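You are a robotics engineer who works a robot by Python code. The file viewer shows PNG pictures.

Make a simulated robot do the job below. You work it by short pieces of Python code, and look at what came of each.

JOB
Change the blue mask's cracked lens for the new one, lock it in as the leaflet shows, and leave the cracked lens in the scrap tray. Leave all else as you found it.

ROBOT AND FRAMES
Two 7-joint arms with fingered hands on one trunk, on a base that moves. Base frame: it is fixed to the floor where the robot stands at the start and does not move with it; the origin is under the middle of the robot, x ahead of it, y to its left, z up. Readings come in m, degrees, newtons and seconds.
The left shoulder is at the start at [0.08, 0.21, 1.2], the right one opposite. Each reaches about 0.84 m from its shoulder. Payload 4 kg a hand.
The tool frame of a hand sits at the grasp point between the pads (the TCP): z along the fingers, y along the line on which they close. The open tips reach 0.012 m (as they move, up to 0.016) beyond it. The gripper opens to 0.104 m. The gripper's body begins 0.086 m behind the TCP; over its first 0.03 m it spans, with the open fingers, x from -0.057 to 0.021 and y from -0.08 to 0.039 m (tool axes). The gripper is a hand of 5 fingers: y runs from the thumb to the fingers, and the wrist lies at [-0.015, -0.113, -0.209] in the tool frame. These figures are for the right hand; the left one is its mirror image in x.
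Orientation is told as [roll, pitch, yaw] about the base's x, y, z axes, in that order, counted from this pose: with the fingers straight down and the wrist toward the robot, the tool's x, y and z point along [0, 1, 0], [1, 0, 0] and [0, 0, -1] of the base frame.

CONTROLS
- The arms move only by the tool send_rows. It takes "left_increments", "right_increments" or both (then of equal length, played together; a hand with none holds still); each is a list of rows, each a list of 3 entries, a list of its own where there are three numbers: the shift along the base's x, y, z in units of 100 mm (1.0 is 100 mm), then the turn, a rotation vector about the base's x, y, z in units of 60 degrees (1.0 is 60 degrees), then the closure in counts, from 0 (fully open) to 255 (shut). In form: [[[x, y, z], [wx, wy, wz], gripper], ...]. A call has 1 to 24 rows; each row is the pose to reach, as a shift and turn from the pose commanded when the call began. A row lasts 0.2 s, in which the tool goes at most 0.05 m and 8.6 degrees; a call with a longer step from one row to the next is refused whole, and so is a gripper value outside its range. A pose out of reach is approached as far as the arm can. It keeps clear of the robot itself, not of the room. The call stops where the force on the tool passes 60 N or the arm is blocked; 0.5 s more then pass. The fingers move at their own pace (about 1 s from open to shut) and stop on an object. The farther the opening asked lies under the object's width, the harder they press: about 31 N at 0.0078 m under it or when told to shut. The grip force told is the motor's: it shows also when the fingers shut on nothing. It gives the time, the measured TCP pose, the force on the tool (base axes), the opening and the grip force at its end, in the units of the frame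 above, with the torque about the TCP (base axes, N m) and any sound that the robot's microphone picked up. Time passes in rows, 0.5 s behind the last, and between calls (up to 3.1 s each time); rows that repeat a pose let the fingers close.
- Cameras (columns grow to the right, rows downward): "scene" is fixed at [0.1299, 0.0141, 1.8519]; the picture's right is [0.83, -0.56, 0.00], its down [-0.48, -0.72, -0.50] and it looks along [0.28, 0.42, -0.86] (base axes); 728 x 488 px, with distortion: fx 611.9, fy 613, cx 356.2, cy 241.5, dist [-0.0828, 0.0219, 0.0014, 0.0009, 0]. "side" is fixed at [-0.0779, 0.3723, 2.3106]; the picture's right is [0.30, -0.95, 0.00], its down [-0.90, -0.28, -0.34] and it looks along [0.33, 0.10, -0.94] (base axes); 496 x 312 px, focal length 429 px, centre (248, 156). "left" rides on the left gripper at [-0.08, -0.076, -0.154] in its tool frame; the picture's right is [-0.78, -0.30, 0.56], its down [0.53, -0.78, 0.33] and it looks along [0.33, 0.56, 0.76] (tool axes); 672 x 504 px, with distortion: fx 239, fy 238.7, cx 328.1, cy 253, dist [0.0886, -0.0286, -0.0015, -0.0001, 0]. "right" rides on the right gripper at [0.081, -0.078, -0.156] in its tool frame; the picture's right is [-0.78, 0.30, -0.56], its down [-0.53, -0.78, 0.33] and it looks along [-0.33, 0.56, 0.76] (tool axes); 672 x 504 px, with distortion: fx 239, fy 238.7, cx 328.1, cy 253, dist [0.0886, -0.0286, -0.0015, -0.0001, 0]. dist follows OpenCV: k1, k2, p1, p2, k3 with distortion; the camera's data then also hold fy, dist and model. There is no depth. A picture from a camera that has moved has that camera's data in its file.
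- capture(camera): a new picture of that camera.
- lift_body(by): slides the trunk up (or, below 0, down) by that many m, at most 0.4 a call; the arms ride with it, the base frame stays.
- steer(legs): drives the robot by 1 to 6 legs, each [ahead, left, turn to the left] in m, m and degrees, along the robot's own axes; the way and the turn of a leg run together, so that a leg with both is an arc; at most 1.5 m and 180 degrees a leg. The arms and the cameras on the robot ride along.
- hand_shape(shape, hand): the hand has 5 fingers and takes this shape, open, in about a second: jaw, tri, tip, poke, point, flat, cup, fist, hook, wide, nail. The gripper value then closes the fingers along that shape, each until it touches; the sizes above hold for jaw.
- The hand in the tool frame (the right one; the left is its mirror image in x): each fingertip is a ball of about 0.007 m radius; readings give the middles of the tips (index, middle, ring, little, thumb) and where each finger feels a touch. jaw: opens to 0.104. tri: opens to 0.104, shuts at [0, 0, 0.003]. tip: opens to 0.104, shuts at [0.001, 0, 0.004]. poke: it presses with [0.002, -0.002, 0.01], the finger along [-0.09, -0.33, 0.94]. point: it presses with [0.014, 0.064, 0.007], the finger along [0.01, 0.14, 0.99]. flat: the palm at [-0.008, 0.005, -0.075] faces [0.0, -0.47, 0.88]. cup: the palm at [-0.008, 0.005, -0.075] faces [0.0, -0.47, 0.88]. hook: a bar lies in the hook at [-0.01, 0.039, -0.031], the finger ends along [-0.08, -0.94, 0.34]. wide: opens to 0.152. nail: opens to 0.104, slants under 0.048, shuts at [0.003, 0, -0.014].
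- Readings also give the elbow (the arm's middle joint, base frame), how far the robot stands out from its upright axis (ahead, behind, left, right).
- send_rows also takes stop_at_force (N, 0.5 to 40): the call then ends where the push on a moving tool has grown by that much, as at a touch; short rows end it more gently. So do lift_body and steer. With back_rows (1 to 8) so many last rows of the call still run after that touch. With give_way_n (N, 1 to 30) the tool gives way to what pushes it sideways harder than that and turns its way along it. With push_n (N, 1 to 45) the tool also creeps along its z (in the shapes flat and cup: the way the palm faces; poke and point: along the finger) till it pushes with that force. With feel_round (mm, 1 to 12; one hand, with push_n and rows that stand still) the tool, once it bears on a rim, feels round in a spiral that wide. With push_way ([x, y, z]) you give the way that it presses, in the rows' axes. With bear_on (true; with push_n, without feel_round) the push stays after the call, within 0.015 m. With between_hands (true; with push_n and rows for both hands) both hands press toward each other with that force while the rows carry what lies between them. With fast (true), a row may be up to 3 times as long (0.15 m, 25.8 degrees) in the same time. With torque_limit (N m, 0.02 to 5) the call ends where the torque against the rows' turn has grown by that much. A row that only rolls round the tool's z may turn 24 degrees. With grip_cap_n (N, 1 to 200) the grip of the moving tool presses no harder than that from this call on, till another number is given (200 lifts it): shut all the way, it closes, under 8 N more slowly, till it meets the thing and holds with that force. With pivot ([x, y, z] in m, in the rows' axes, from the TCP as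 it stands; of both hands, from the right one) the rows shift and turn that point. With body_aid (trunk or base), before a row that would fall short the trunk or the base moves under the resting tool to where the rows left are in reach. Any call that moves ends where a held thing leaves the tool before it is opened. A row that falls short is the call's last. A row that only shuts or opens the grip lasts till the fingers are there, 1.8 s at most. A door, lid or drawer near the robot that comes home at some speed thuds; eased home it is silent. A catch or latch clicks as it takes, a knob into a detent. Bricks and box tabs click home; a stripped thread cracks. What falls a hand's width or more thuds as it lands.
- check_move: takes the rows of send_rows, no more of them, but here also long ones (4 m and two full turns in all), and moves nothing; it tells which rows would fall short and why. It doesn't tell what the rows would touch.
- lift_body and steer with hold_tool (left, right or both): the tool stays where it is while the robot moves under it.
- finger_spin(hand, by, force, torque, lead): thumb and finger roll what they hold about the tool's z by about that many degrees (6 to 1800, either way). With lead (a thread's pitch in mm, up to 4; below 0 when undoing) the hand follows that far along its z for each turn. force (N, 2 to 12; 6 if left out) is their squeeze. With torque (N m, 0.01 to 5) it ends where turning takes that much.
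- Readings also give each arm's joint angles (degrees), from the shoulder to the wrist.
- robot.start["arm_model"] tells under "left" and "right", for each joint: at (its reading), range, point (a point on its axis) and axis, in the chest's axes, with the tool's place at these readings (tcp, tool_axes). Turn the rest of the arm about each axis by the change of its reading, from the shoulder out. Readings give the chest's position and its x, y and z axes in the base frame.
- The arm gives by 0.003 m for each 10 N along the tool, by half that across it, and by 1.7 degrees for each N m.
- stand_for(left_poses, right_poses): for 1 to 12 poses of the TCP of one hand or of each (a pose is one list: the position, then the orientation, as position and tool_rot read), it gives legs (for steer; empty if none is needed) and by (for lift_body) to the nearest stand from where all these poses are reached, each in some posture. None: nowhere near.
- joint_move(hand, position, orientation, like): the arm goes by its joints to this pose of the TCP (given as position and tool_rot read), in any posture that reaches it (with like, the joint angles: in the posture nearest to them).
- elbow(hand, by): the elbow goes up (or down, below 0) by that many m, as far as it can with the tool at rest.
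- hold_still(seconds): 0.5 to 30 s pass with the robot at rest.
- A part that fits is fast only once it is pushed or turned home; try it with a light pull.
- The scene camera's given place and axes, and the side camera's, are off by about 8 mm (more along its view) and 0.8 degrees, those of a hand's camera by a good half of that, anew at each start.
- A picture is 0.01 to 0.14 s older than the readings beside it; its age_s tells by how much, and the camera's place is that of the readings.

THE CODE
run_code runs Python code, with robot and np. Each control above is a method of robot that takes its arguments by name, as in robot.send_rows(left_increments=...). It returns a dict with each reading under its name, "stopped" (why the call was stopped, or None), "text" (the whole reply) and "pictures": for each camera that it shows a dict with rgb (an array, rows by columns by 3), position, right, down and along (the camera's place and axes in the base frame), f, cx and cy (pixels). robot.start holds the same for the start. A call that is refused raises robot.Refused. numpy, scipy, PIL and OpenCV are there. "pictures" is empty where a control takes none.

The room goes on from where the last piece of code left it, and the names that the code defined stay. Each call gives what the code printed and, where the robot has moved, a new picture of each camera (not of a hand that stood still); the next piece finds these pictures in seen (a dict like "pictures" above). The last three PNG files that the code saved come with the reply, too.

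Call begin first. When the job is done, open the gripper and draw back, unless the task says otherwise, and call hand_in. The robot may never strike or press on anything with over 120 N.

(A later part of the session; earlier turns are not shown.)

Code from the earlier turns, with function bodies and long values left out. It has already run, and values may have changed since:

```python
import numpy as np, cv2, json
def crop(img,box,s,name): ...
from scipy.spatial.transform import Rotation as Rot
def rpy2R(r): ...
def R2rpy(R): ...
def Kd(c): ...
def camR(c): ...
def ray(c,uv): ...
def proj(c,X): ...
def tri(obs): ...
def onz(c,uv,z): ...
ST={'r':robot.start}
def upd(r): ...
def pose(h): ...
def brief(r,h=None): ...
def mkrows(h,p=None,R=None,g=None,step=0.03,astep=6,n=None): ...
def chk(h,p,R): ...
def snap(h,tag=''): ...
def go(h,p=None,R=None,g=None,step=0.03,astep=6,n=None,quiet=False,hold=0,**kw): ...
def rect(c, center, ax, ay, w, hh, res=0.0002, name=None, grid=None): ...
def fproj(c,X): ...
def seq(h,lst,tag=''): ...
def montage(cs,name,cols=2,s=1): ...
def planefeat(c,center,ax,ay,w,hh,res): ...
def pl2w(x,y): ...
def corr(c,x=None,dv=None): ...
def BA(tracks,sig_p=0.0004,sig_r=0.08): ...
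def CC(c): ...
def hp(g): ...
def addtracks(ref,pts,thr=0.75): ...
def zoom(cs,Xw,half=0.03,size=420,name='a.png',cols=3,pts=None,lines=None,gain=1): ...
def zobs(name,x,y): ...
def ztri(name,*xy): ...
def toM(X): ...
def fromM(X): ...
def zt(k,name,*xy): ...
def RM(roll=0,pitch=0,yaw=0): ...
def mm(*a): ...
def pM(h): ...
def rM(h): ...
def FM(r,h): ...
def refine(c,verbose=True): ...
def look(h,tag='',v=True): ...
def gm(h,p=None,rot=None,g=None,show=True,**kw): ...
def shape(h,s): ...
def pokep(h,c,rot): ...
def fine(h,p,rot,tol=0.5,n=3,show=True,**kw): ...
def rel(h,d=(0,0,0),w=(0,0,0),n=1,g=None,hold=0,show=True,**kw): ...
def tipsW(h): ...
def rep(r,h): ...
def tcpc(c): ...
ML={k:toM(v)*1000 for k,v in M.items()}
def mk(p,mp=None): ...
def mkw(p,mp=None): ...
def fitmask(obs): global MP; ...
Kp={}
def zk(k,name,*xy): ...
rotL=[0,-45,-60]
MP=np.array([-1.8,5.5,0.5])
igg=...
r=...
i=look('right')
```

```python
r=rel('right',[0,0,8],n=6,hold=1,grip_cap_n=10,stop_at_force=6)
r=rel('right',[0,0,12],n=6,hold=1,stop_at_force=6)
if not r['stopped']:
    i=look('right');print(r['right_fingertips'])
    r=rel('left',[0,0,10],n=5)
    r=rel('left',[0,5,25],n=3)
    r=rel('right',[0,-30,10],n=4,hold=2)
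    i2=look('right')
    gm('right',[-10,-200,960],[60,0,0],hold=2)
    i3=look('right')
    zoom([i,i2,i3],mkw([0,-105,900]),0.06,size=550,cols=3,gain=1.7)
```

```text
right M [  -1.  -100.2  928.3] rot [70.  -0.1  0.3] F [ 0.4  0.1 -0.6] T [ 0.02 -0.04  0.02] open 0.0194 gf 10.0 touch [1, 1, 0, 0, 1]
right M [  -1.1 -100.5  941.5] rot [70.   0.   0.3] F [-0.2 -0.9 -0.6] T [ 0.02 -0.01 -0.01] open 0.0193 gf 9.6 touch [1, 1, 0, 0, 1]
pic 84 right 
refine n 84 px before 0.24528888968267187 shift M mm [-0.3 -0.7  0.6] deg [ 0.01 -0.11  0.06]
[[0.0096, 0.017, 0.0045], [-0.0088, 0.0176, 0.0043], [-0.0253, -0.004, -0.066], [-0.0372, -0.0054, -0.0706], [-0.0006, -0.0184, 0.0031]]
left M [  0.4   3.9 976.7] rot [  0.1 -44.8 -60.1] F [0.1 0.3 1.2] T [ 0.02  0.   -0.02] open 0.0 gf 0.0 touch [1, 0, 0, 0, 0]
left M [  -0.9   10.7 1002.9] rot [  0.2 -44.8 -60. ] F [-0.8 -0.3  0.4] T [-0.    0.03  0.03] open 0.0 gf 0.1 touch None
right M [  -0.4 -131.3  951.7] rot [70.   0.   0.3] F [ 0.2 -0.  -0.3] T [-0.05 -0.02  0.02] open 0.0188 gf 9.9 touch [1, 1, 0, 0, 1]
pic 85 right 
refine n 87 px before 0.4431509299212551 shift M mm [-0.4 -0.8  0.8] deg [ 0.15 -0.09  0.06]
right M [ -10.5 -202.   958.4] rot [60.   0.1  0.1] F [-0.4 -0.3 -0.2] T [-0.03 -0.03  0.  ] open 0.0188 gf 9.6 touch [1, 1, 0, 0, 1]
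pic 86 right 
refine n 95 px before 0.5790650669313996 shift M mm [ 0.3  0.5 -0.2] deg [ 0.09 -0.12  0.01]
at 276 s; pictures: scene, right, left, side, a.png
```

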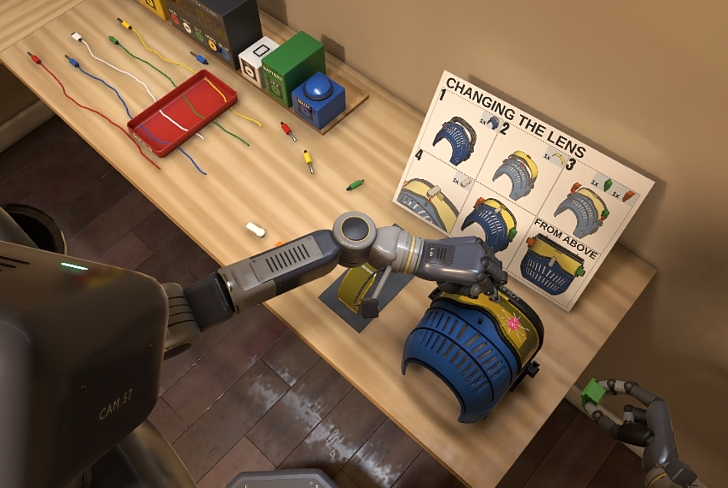

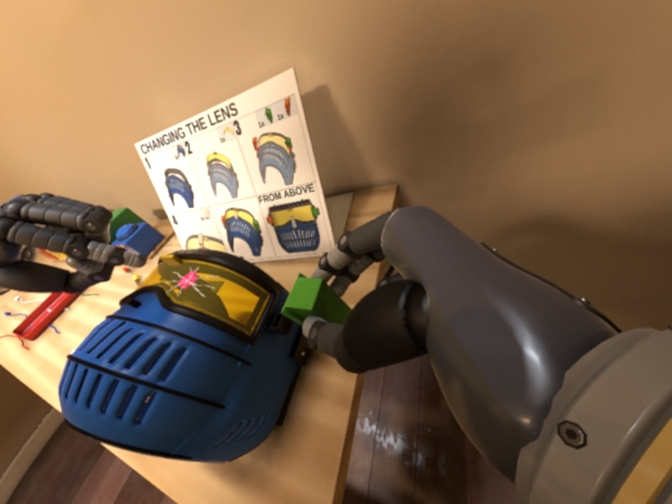

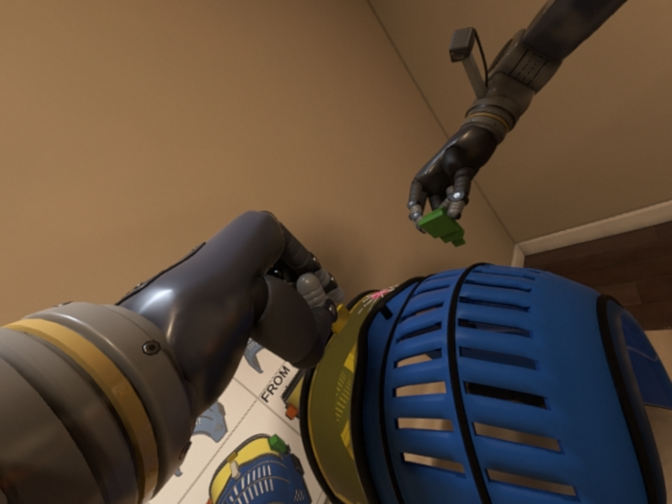

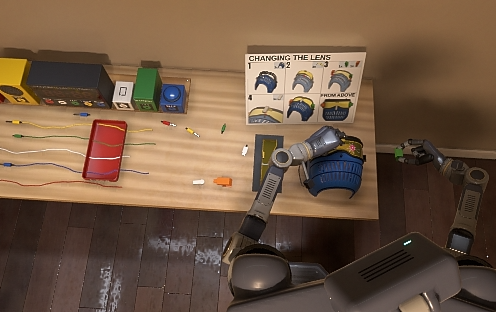

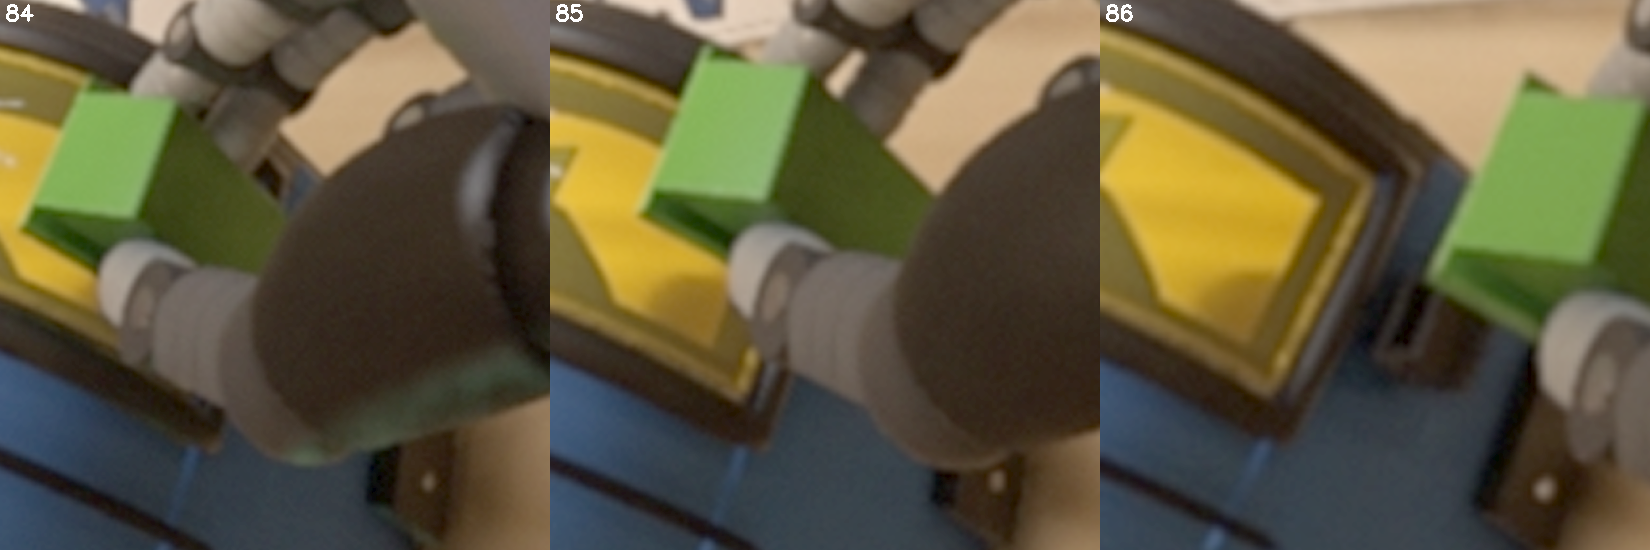

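```python
gm('right',[-40,-230,1000],[60,0,0],show=False)
gm('left',[0,30,1060],[0,-10,-15],show=False)
shape('left','tri')
gm('left',mk([21.5,0,1030]),[0,0,0.5],g=210,hold=2);a1=look('left');print(ST['r']['left_joint angles'])
fine('left',mk([21.5,0,1003]),[0,0,0.5],tol=1.2);a2=look('left')
gm('right',[-20,-170,1010],[60,0,0],hold=2);b1=look('right')
zoom([a1,a2,b1],mkw([15,0,982]),0.04,size=600,cols=3,gain=1.4,pts=np.r_[[mkw(ML[k]) for k in ['tLR','tLF','tRR','tRF','peg']],tipsW('left')[[0,1,4]]])
```

```text
left M [  19.9    3.3 1029.7] rot [-0.1  0.   0.5] F [ 0.2  0.3 -0.3] T [-0.   -0.02 -0.01] open 0.0198 gf 0.0 touch None
pic 87 left 
refine n 52 px before 0.18110043240418222 shift M mm [-1.  -0.1  0.7] deg [-0.07 -0.07  0.06]
[-14.7, 43.8, -34.0, 68.4, -3.1, -79.6, 46.4]
left M [  20.2    6.9 1003.8] rot [-0.3  0.1  0.5] F [-0.1 -0.3  0.3] T [ 0.03  0.01 -0.01] open 0.0183 gf 0.0 touch None
pic 88 left 
refine n 57 px before 0.3485118895785195 shift M mm [-0.3  0.7  0.6] deg [-0.05 -0.05  0.04]
right M [ -20.3 -170.4 1007.9] rot [60.   0.1  0.1] F [ 0.4  0.  -0.2] T [ 0.03 -0.01 -0.01] open 0.0189 gf 9.9 touch [1, 1, 0, 0, 1]
pic 89 right 
refine n 86 px before 0.463096876397966 shift M mm [-1.  -0.5  0.6] deg [ 0.14 -0.06  0.02]
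at 285 s; pictures: scene, right, left, side, a.png
```

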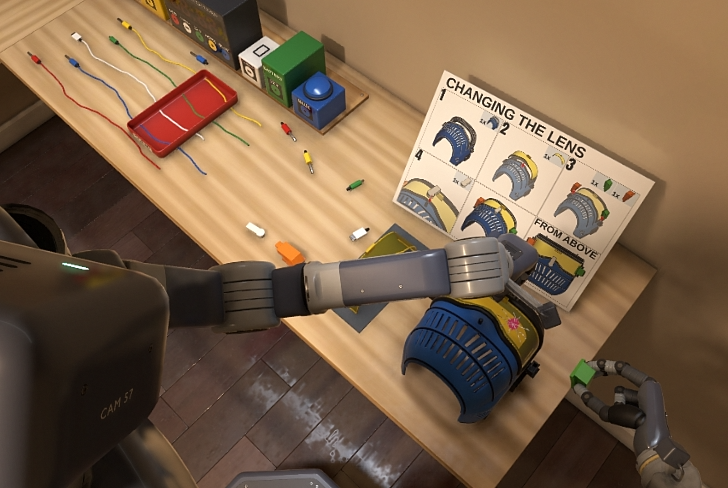

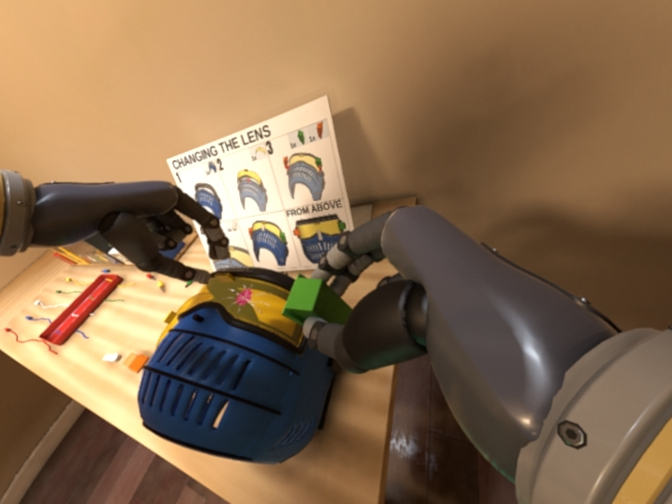

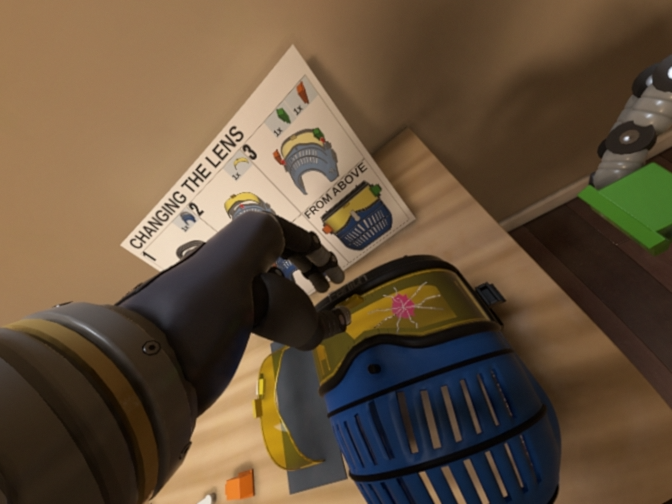

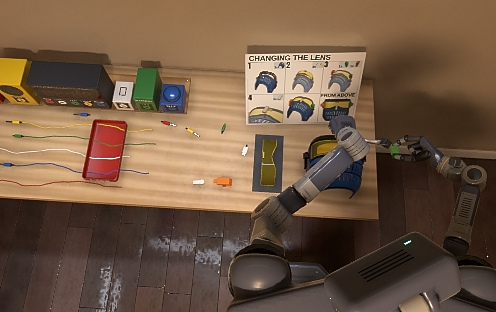

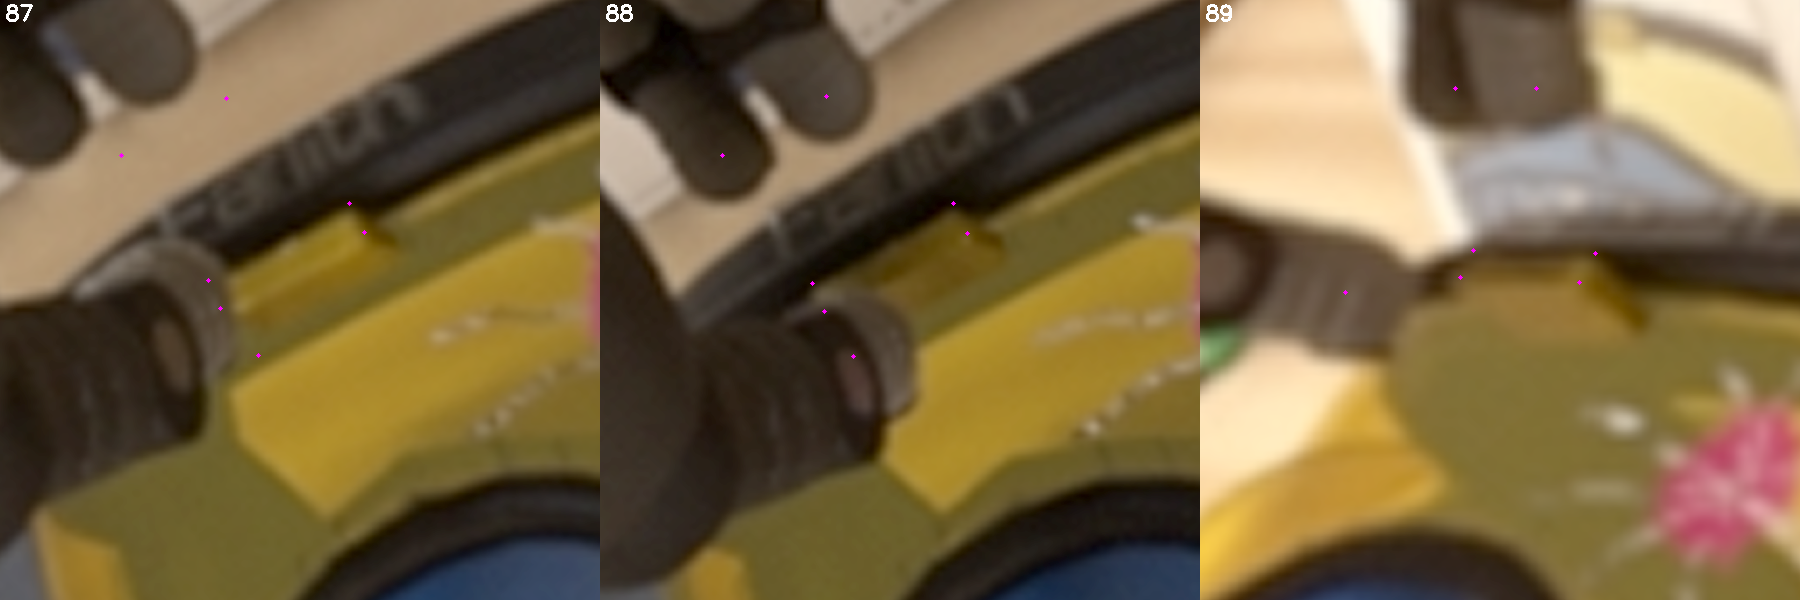

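```python
r=rel('left',[-0.7,-1.0,-22.5],n=15,stop_at_force=2.5)
r=rel('left',[0,0,0.5 if r['stopped'] else 0],g=255,hold=4,grip_cap_n=12)
print((toM(tipsW('left'))*1000).round(1)[[0,1,4]],r['left_fingertips'])
a1=look('left');b1=look('right');ilens_seat=a1
for k in range(3):
    r=rel('left',[0,0,1.2],hold=2)
    if FM(r,'left')[2]<-2.5: break
a2=look('left');b2=look('right')
zoom([a1,b1,a2,b2],mkw([15,-20,975]),0.06,size=600,cols=2,gain=1.4)
```

```text
left M [ 19.5   5.6 982.3] rot [-0.3  0.1  0.5] F [ 0.5 -0.5  0. ] T [0.   0.   0.02] open 0.018 gf 0.0 touch [0, 0, 0, 0, 1]
left M [ 19.9   5.3 983. ] rot [-0.3 -0.4  0.7] F [1.7 0.8 1.8] T [ 0.01 -0.16  0.07] open 0.0063 gf 11.9 touch [1, 1, 0, 0, 1]
[[ 31.7  -4.  978.6]
 [ 35.1  14.5 979.2]
 [ 12.1   6.3 979.9]] [[-0.0094, 0.0117, 0.0045], [0.0091, 0.0153, 0.0039], [0.0249, -0.0064, -0.0647], [0.0371, -0.0066, -0.0695], [0.0011, -0.0078, 0.003]]
pic 90 left 
refine n 61 px before 0.11533678714892322 shift M mm [0.  0.2 0.3] deg [-0.02 -0.04  0.08]
pic 91 right 
refine n 87 px before 0.6600778415258117 shift M mm [-0.  -1.2  0.6] deg [ 0.13 -0.14  0.05]
left M [ 19.5   5.2 983.4] rot [-0.3 -0.3  0.7] F [2.2 0.8 0.5] T [ 0.01 -0.16  0.07] open 0.0058 gf 12.3 touch [1, 1, 0, 0, 1]
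left M [ 19.4   4.9 983.9] rot [-0.3  0.   0.6] F [-0.5 -0.3 -2.3] T [ 0.03 -0.07  0.07] open 0.0055 gf 12.1 touch [1, 1, 0, 0, 1]
pic 92 left 
refine n 63 px before 0.4817699083446571 shift M mm [ 0.4 -0.2 -0.2] deg [ 0.02 -0.06  0.09]
pic 93 right 
refine n 87 px before 0.6606876067143467 shift M mm [-0.1 -1.2  0.5] deg [ 0.11 -0.13  0.05]
at 292 s; pictures: scene, left, side, a.png
```

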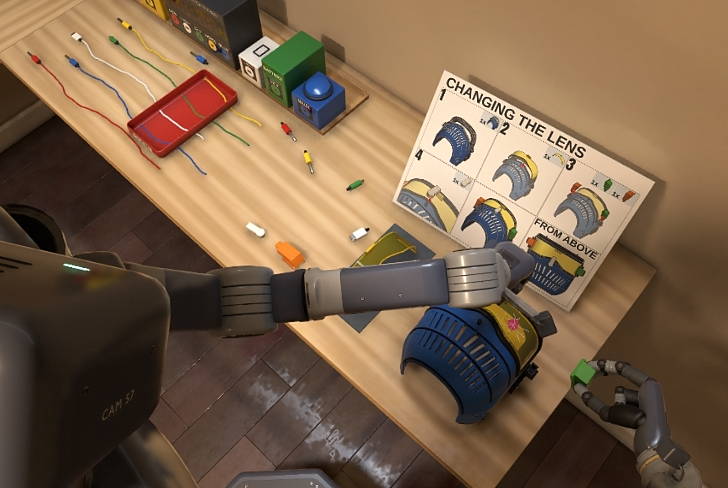

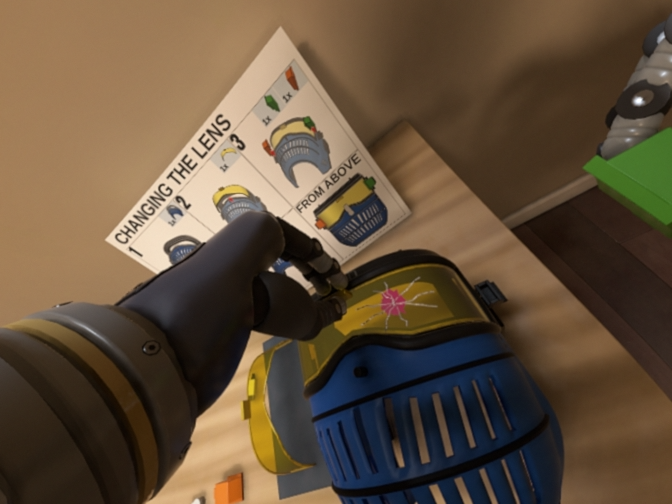

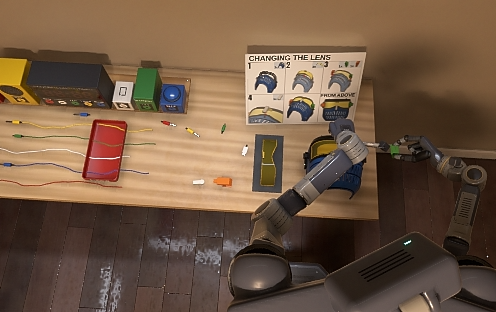

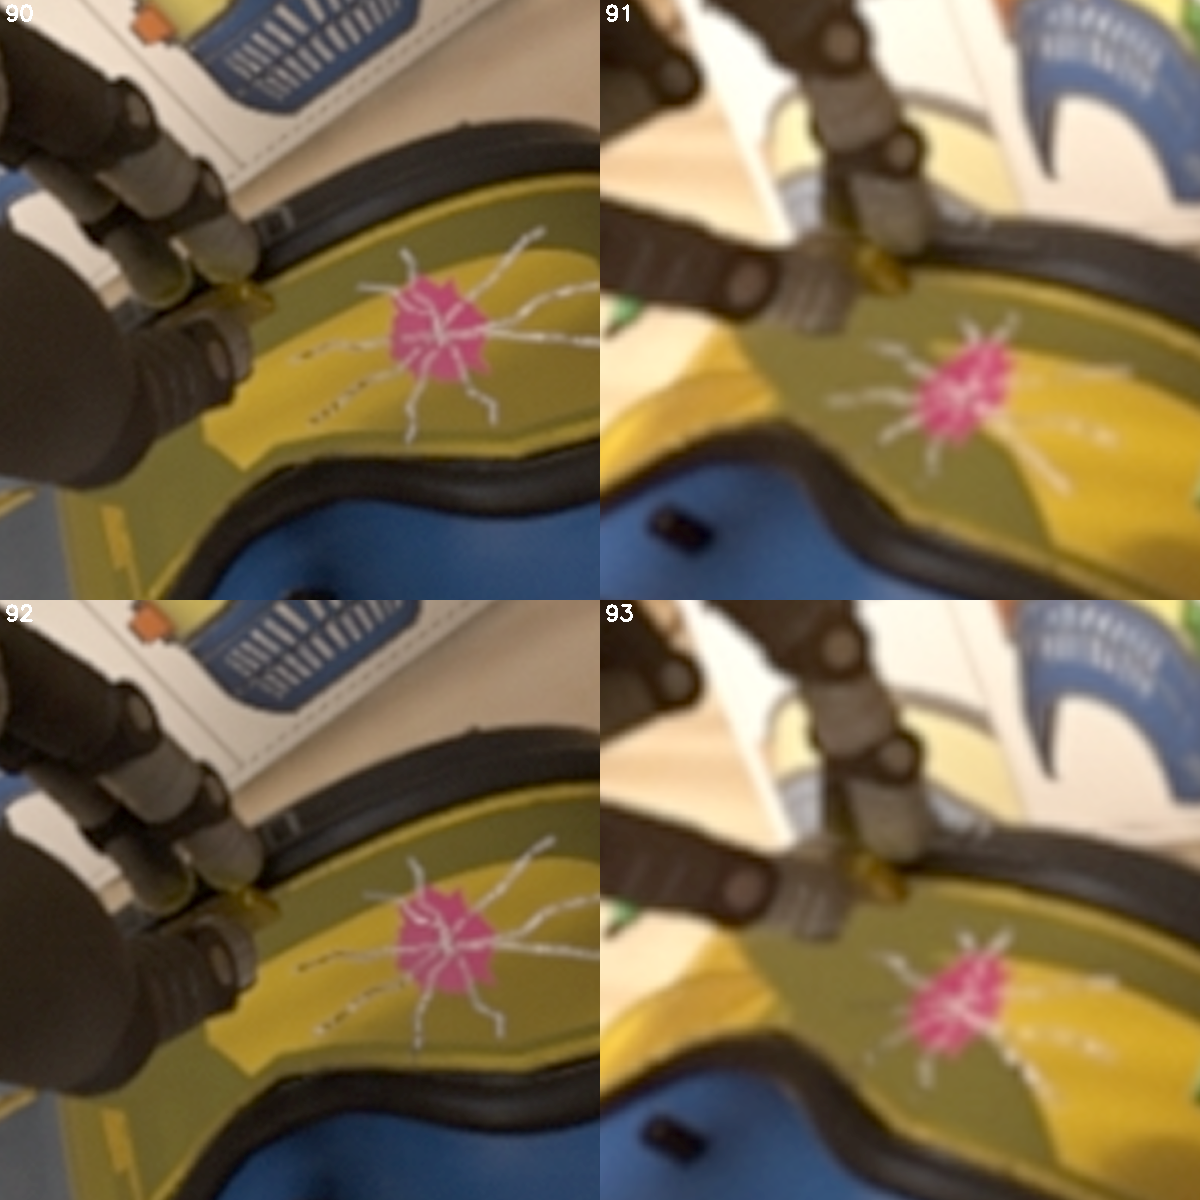

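```python
r=rel('left',[0,0,-2.0],n=2,hold=2)
r=rel('left',g=208,hold=3)
r=rel('left',[0,0,25],n=6,hold=2)
a1=look('left');b1=look('right')
old=np.zeros(3)
ln=[np.array([mkw([u,v,z],old) for v in np.linspace(-3,3,2)]) for u in range(20,45,4) for z in (970,974,978)]
zoom([5,15,18,12],mkw([27,0,974],old),0.02,size=600,cols=2,gain=1.8,pts=[mkw([u,0,z],old) for u in range(24,45,4) for z in (970,974)])
zoom([a1,b1],mkw([-5,0,980]),0.04,size=600,cols=2,gain=1.4,name='b.png',pts=np.r_[[mkw(ML[k]) for k in ['tLR','tLF','tRR','tRF','peg']]])
```

```text
left M [ 19.9   6.5 983.4] rot [-0.4 -0.4  0.7] F [ 0.2 -1.1  1.2] T [-0.06 -0.17  0.07] open 0.0055 gf 11.9 touch [1, 1, 0, 0, 1]
left M [ 19.9   6.  982. ] rot [-0.3  0.1  0.7] F [ 0.6 -0.3  2.5] T [0.02 0.01 0.01] open 0.0209 gf 0.0 touch [0, 0, 0, 0, 1]
left M [  18.7    6.7 1007. ] rot [-0.3  0.   0.7] F [ 0.1 -0.1  0.2] T [-0.01 -0.03 -0.02] open 0.0197 gf 0.0 touch None
pic 94 left 
refine n 57 px before 0.354791164180695 shift M mm [ 0.4 -0.   0.4] deg [-0.03  0.01  0.05]
pic 95 right 
refine n 87 px before 0.6634532280761979 shift M mm [-0.2 -1.1  0.5] deg [ 0.12 -0.12  0.06]
at 297 s; pictures: scene, left, side, a.png, b.png
```

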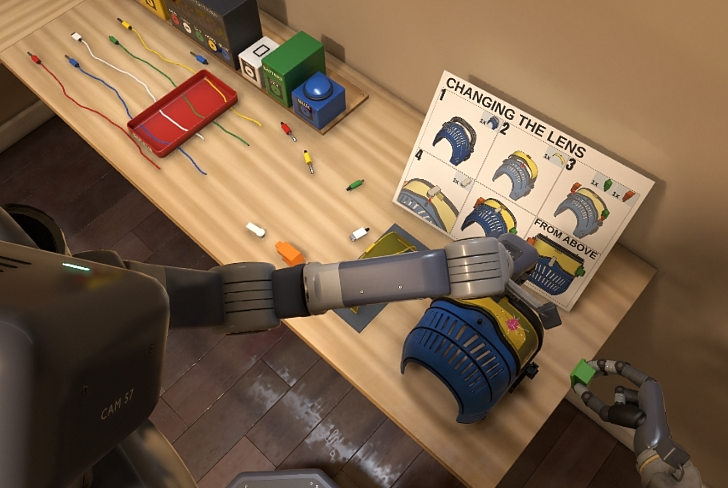

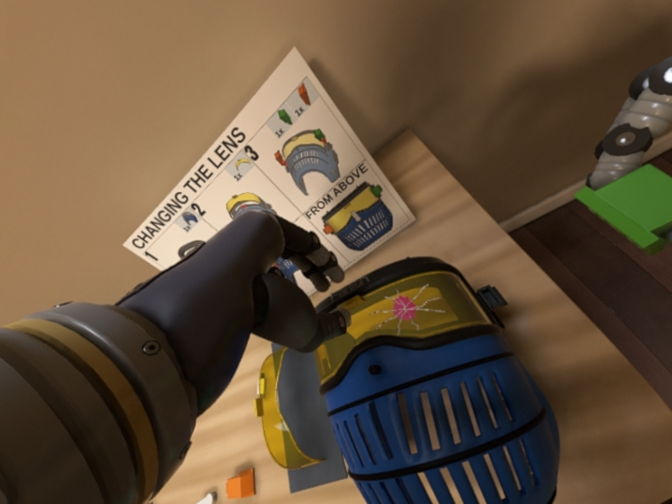

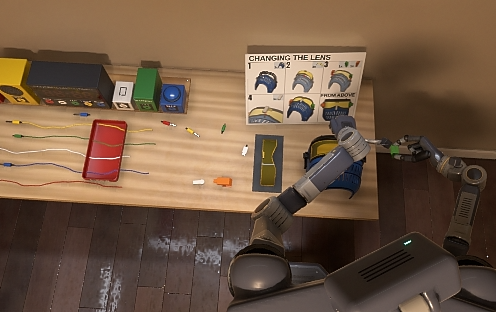

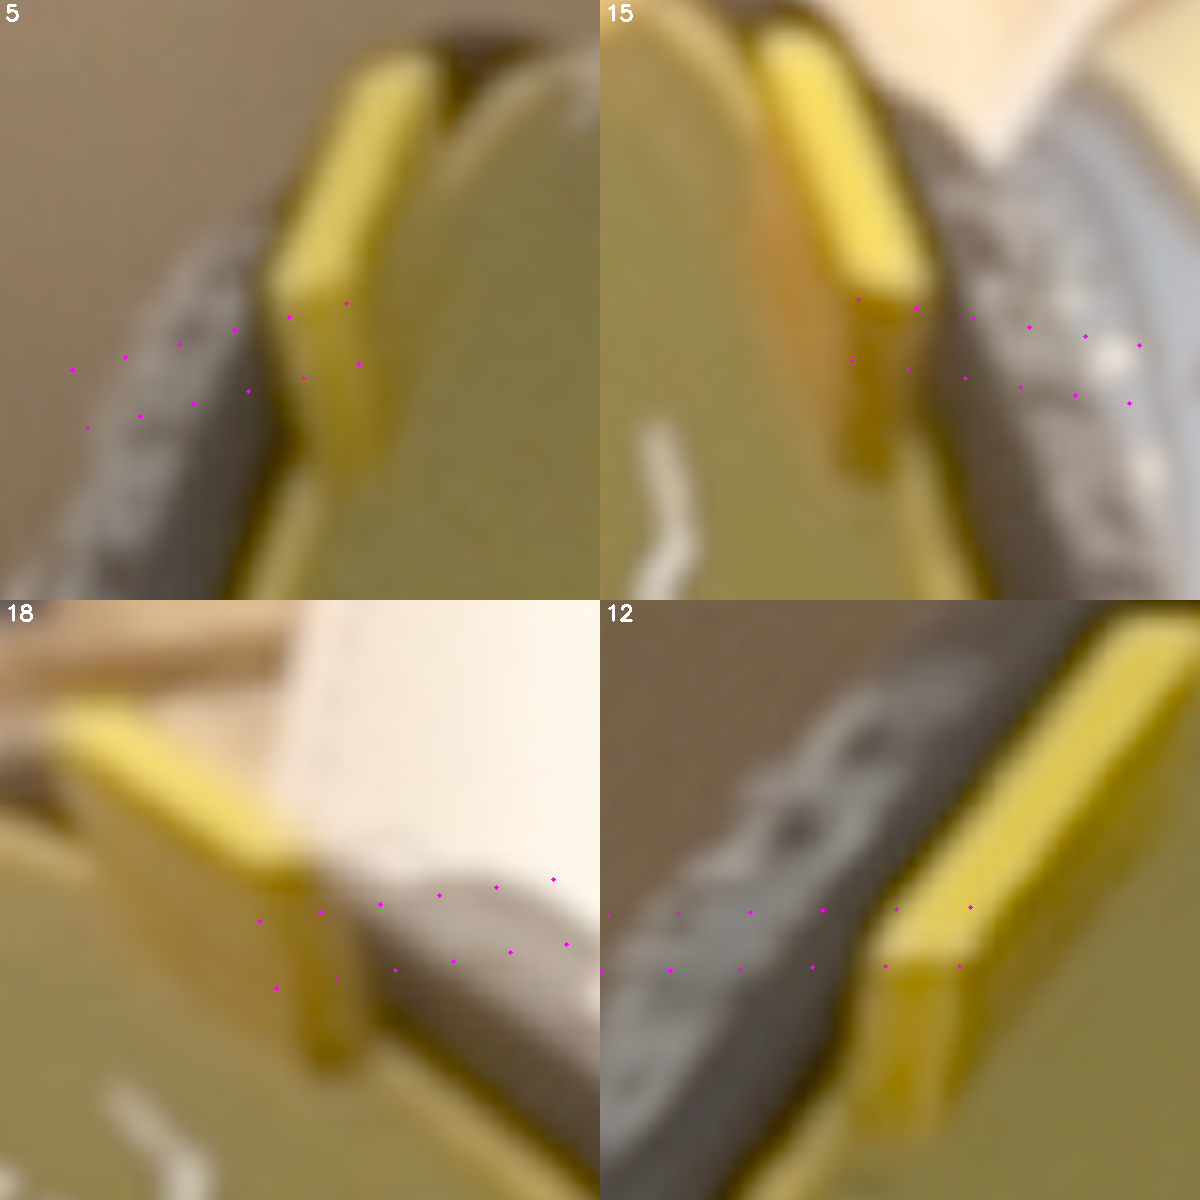

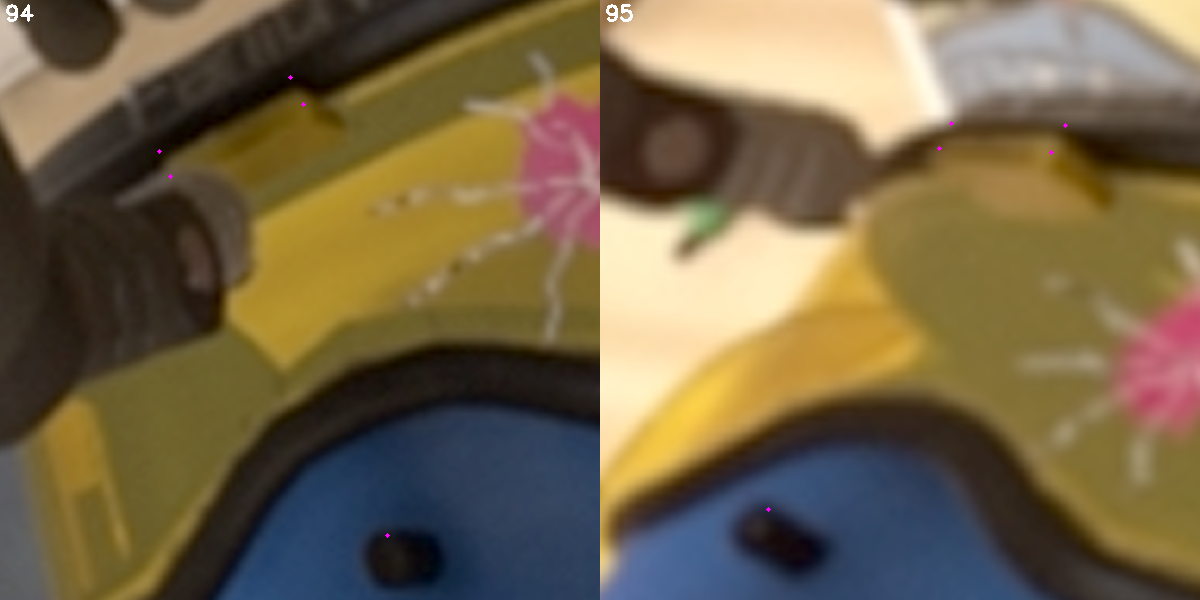

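```python
zoom([94,87],mkw([0,-103.4,881.4]),0.025,size=500,cols=2,gain=2.2,name='a.png',pts=[mkw(ML[k]*[1,-1,1]) for k in ['sOF','sIF','sOR','sIR']])
for k in ['sOF','sIF','sOR','sIR']: ML['r'+k]=ML[k]*[1,-1,1]
fitmask([('tRF','b.png',(293,90)),('tRR','b.png',(307,115)),('peg','b.png',(388,553)),('tRF','b.png',(1057,137)),('tRR','b.png',(1043,163)),('tLF','b.png',(945,137)),('peg','b.png',(756,523))])
r=rel('left',g=228,hold=2);print(r['left_fingertips'])
```

```text
mask pose [-3.55  5.94  0.05] res [ 0.1 -0.1 -0.1  0.3  0.1  0.   0.1 -0.1 -0.   0.1 -0.2 -0.5  0.  -0.1]
left M [  18.6    6.8 1006.8] rot [-0.3  0.   0.7] F [ 0.  -0.1 -0. ] T [ 0.    0.   -0.01] open 0.0081 gf 0.0 touch None
[[-0.0078, 0.0128, 0.0046], [0.0095, 0.0117, 0.0035], [0.0254, -0.0071, -0.0543], [0.0371, -0.0087, -0.0614], [0.0011, -0.0141, 0.0031]]
at 299 s; pictures: scene, left, side, a.png
```

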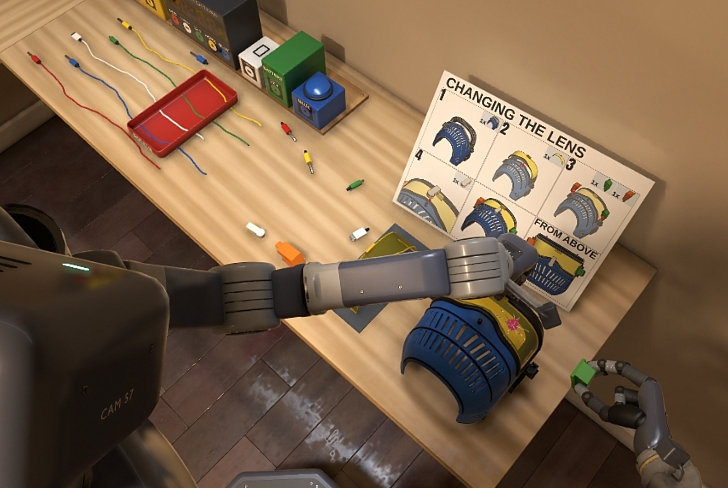

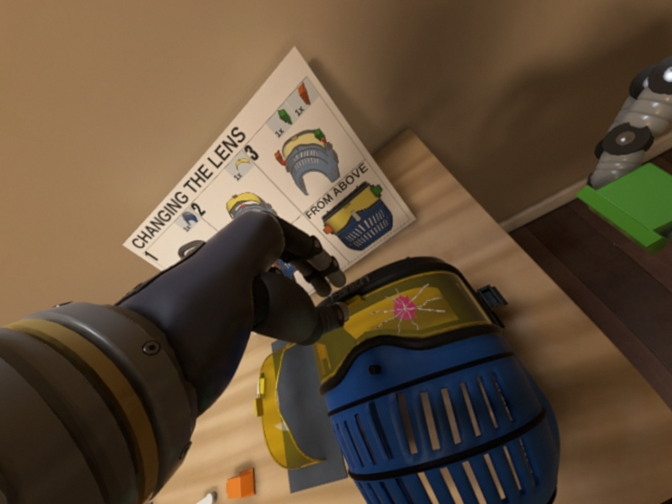

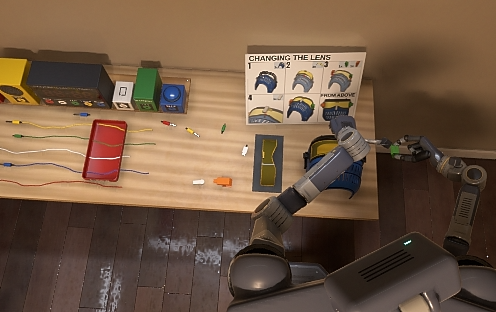

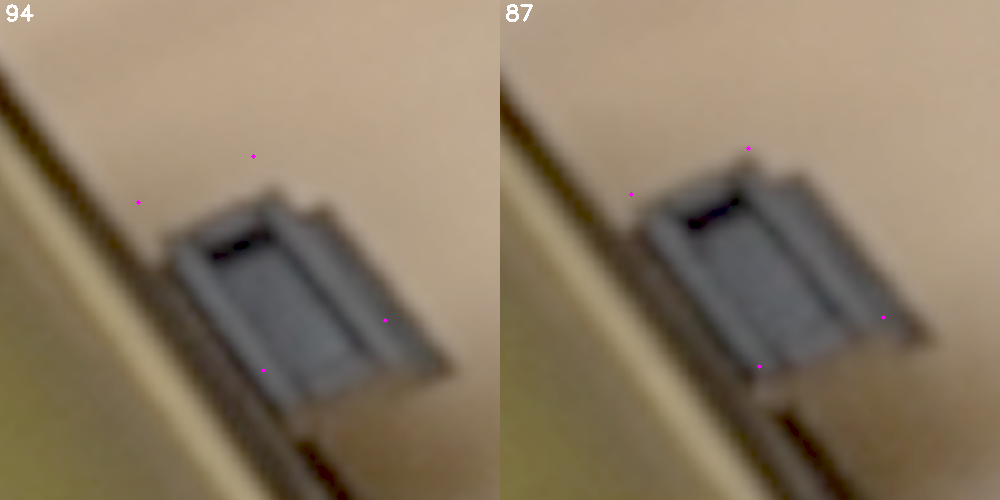

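```python
fitmask([('tRF','b.png',(293,90)),('tRR','b.png',(307,115)),('peg','b.png',(388,553)),('tRF','b.png',(1057,137)),('tRR','b.png',(1043,163)),('tLF','b.png',(945,137)),('peg','b.png',(756,523)),('rsOF','a.png',(272,188)),('rsIF','a.png',(163,240)),('rsIR','a.png',(288,412))])
def touches(h):
    p,R=pose(h);t=ST['r'].get(h+'_touch')
    return None if t is None else [None if q is None else (toM(p+R@np.array(q))*1000).round(1).tolist() for q in t]
r=gm('left',mk([21.7,0,992]),[0,0,MP[2]],step=0.005)
r=rel('left',[0,0,-13],n=20,stop_at_force=1.8)
print((toM(tipsW('left'))*1000).round(1)[[0,1,4]],touches('left'))
a1=look('left');b1=look('right')
zoom([a1,b1],mkw([20,0,980]),0.03,size=600,cols=2,gain=1.8)
```

```text
mask pose [-3.6   5.92 -0.74] res [ 0.5 -0.1  0.3  0.4 -0.4  0.3  0.2  0.1  0.   0.3  0.1 -0.6 -0.2 -0.1  0.6  0.4 -0.3 -0.5 -0.5 -0.5]
left M [ 18.9   4.9 993.4] rot [ 0.2  0.1 -0.8] F [ 0.1  0.1 -0.9] T [0.02 0.   0.03] open 0.0081 gf 0.1 touch None
left M [ 19.9   3.9 985. ] rot [ 0.2  0.1 -0.8] F [-0.6 -0.6  0.3] T [0.01 0.01 0.  ] open 0.0089 gf 0.1 touch [0, 1, 0, 0, 0]
  STOPPED stopped in row 17 (left hand): the force on the tool changed by as much as was asked; the commanded pose now l
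[[ 32.5  -4.  980.4]
 [ 32.9  13.1 981.7]
 [  5.5   3.8 980.6]] [None, [29.2, 8.3, 972.6], None, None, None]
pic 96 left 
refine n 59 px before 0.4958157161352078 shift M mm [-0.8 -0.9  1.1] deg [0.05 0.01 0.05]
pic 97 right 
refine n 87 px before 0.672312903256827 shift M mm [-0.1 -1.1  0.5] deg [ 0.12 -0.13  0.06]
at 304 s; pictures: scene, left, side, a.png
```

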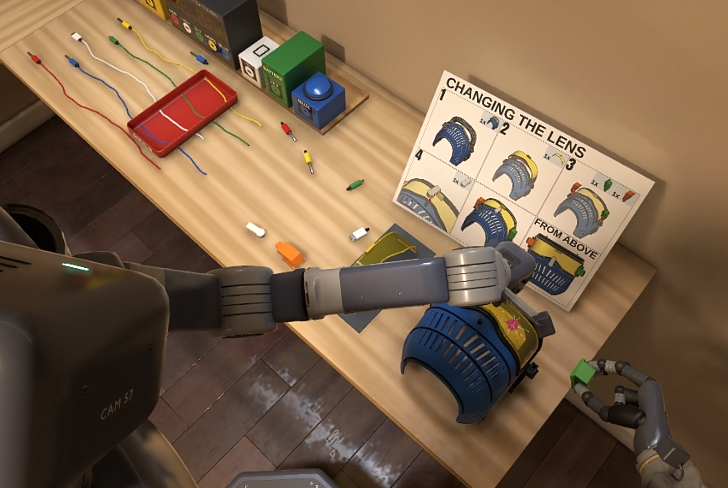

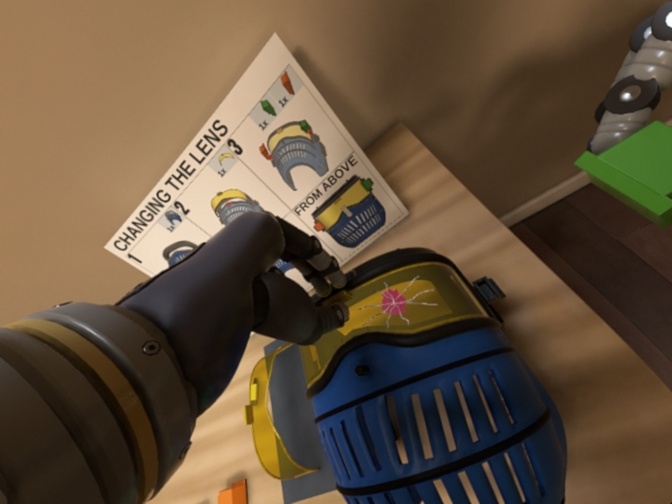

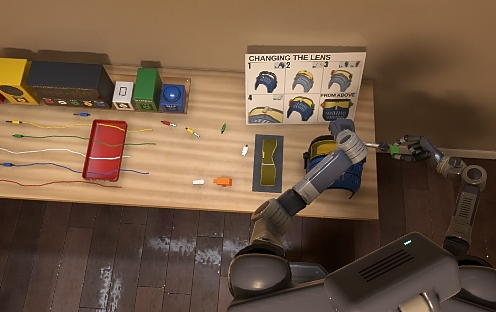

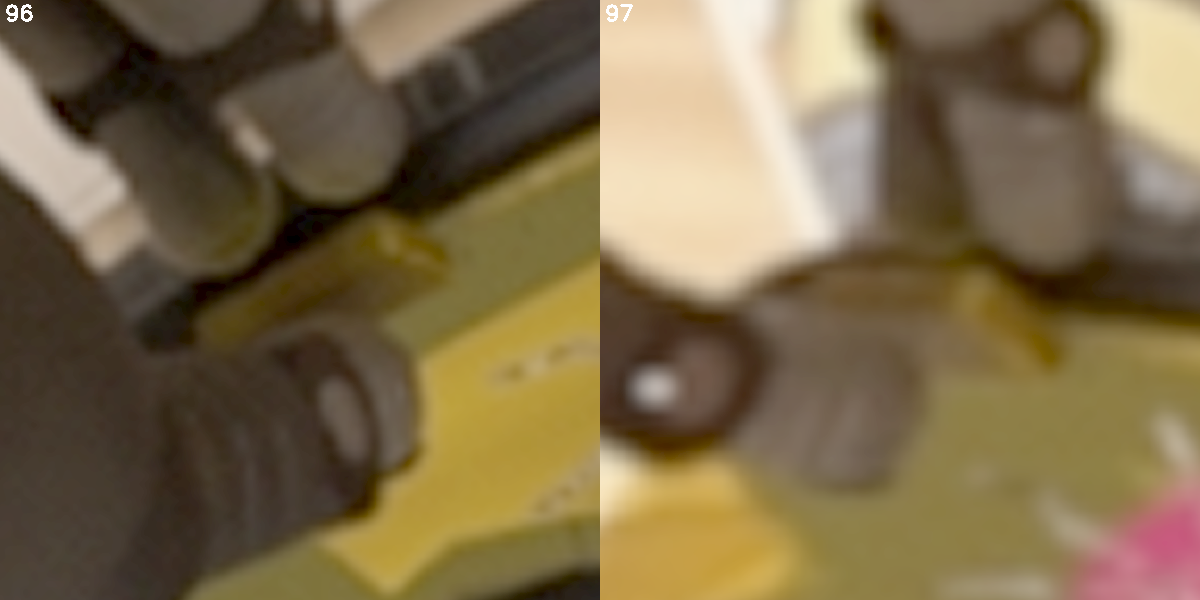

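```python
r=rel('left',[0,0,40],n=6)
shape('left','nail')
ims=[]
for g in [140,180,205,220,235]:
    r=rel('left',g=g,hold=2,show=False);print(g,r['left_opening'],r['left_fingertips'][0],r['left_fingertips'][4])
    if g in(180,220,235):
        ims+= [look('left',v=False),look('right',v=False)]
zoom(ims[0::2]+ims[1::2],pose('left')[0],0.035,size=500,cols=3,gain=1.8,pts=[pose('left')[0]])
```

```text
left M [  18.5    5.7 1024.2] rot [ 0.2  0.  -0.9] F [ 0.4  0.6 -0.3] T [ 0.    0.01 -0.03] open 0.0089 gf 0.1 touch None
140 0.0472 [-0.0014, 0.0308, -0.0144] [-0.0009, -0.0314, -0.0154]
180 0.0305 [-0.0019, 0.0237, -0.0139] [-0.002, -0.0229, -0.0152]
pic 98 left 
pic 99 right 
205 0.0206 [-0.0029, 0.0171, -0.0143] [-0.002, -0.0178, -0.0153]
220 0.0149 [-0.0029, 0.0152, -0.0138] [-0.0019, -0.015, -0.0146]
pic 100 left 
pic 101 right 
235 0.0092 [-0.0038, 0.0125, -0.0141] [-0.0018, -0.0127, -0.0149]
pic 102 left 
pic 103 right
at 315 s; pictures: scene, left, side, a.png
```

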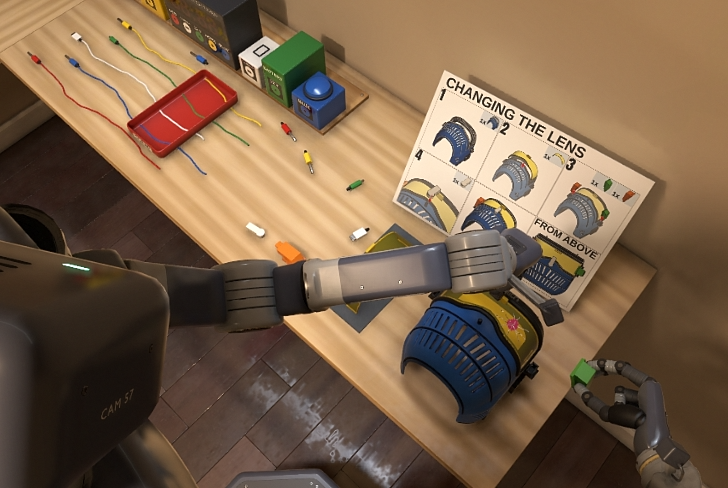

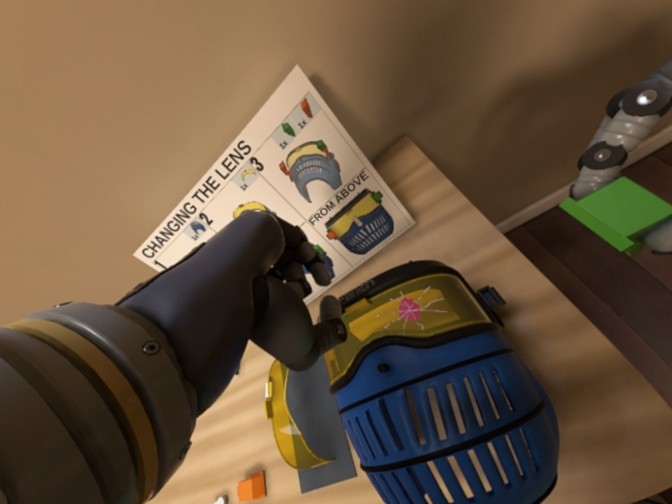

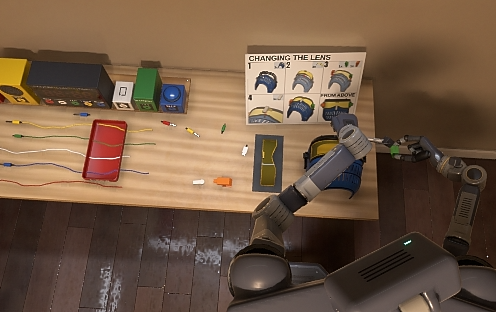

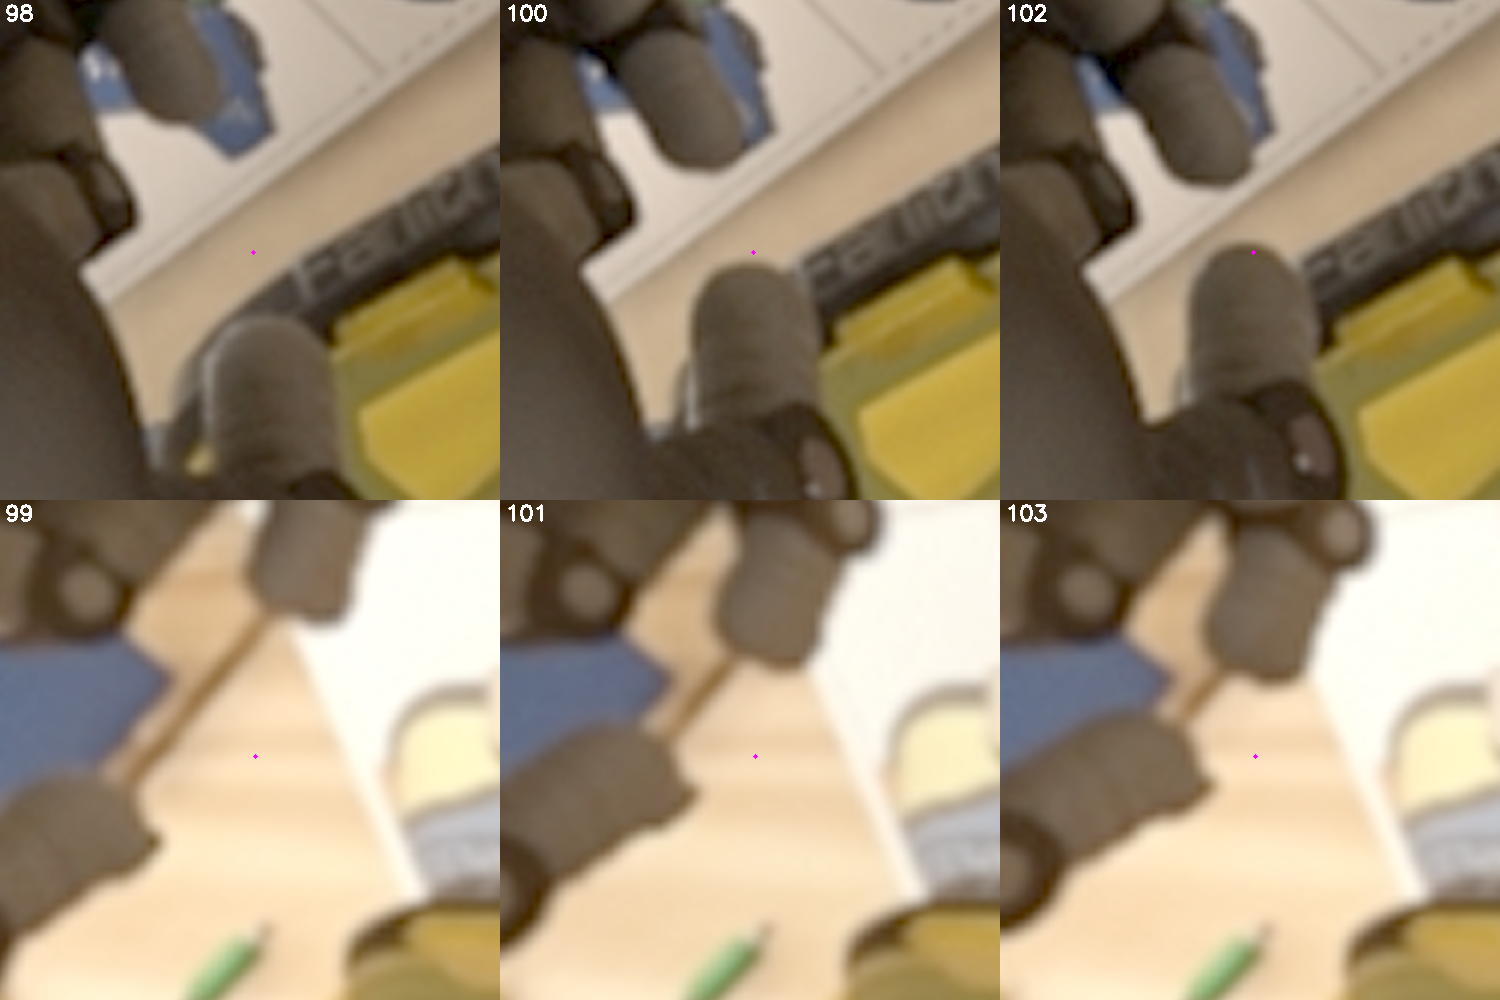

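```python
r=rel('left',g=222,hold=2,show=False)
r=fine('left',mk([21.5,2.3,990]),[0,0,MP[2]],tol=1.0,step=0.01)
r=rel('left',[0,0,-24],n=24,stop_at_force=1.8)
print((toM(tipsW('left'))*1000).round(1)[[0,4]],touches('left'))
a1=look('left');b1=look('right')
if r['stopped']:
    r=rel('left',[0,0,0.8],hold=1)
    r=rel('left',g=255,hold=4,grip_cap_n=10)
    print((toM(tipsW('left'))*1000).round(1)[[0,4]],touches('left'))
a2=look('left');b2=look('right')
zoom([a1,b1,a2,b2],mkw([20,0,980]),0.03,size=500,cols=2,gain=1.8)
```

```text
left M [ 18.8   6.3 990.5] rot [-0.3  0.3 -0.9] F [-0.3 -0.3  0. ] T [-0.03 -0.    0.  ] open 0.0141 gf 0.0 touch None
left M [ 18.    7.8 966.5] rot [-0.3  0.2 -0.9] F [ 0.1 -0.9 -0.2] T [-0.02 -0.    0.  ] open 0.0141 gf 0.1 touch None
[[ 32.6   5.4 980.3]
 [  4.4   6.2 981.7]] None
pic 104 left 
refine n 64 px before 0.43798812749944527 shift M mm [-1.6  0.6  1.3] deg [ 0.06 -0.05  0.03]
pic 105 right 
refine n 86 px before 0.6540097576156871 shift M mm [-0.2 -1.   0.5] deg [ 0.12 -0.12  0.07]
pic 106 left 
refine n 64 px before 0.43707381967535275 shift M mm [-1.6  0.6  1.3] deg [ 0.06 -0.05  0.03]
pic 107 right 
refine n 86 px before 0.6482628620046111 shift M mm [-0.3 -1.   0.5] deg [ 0.12 -0.12  0.07]
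at 323 s; pictures: scene, left, side, a.png
```

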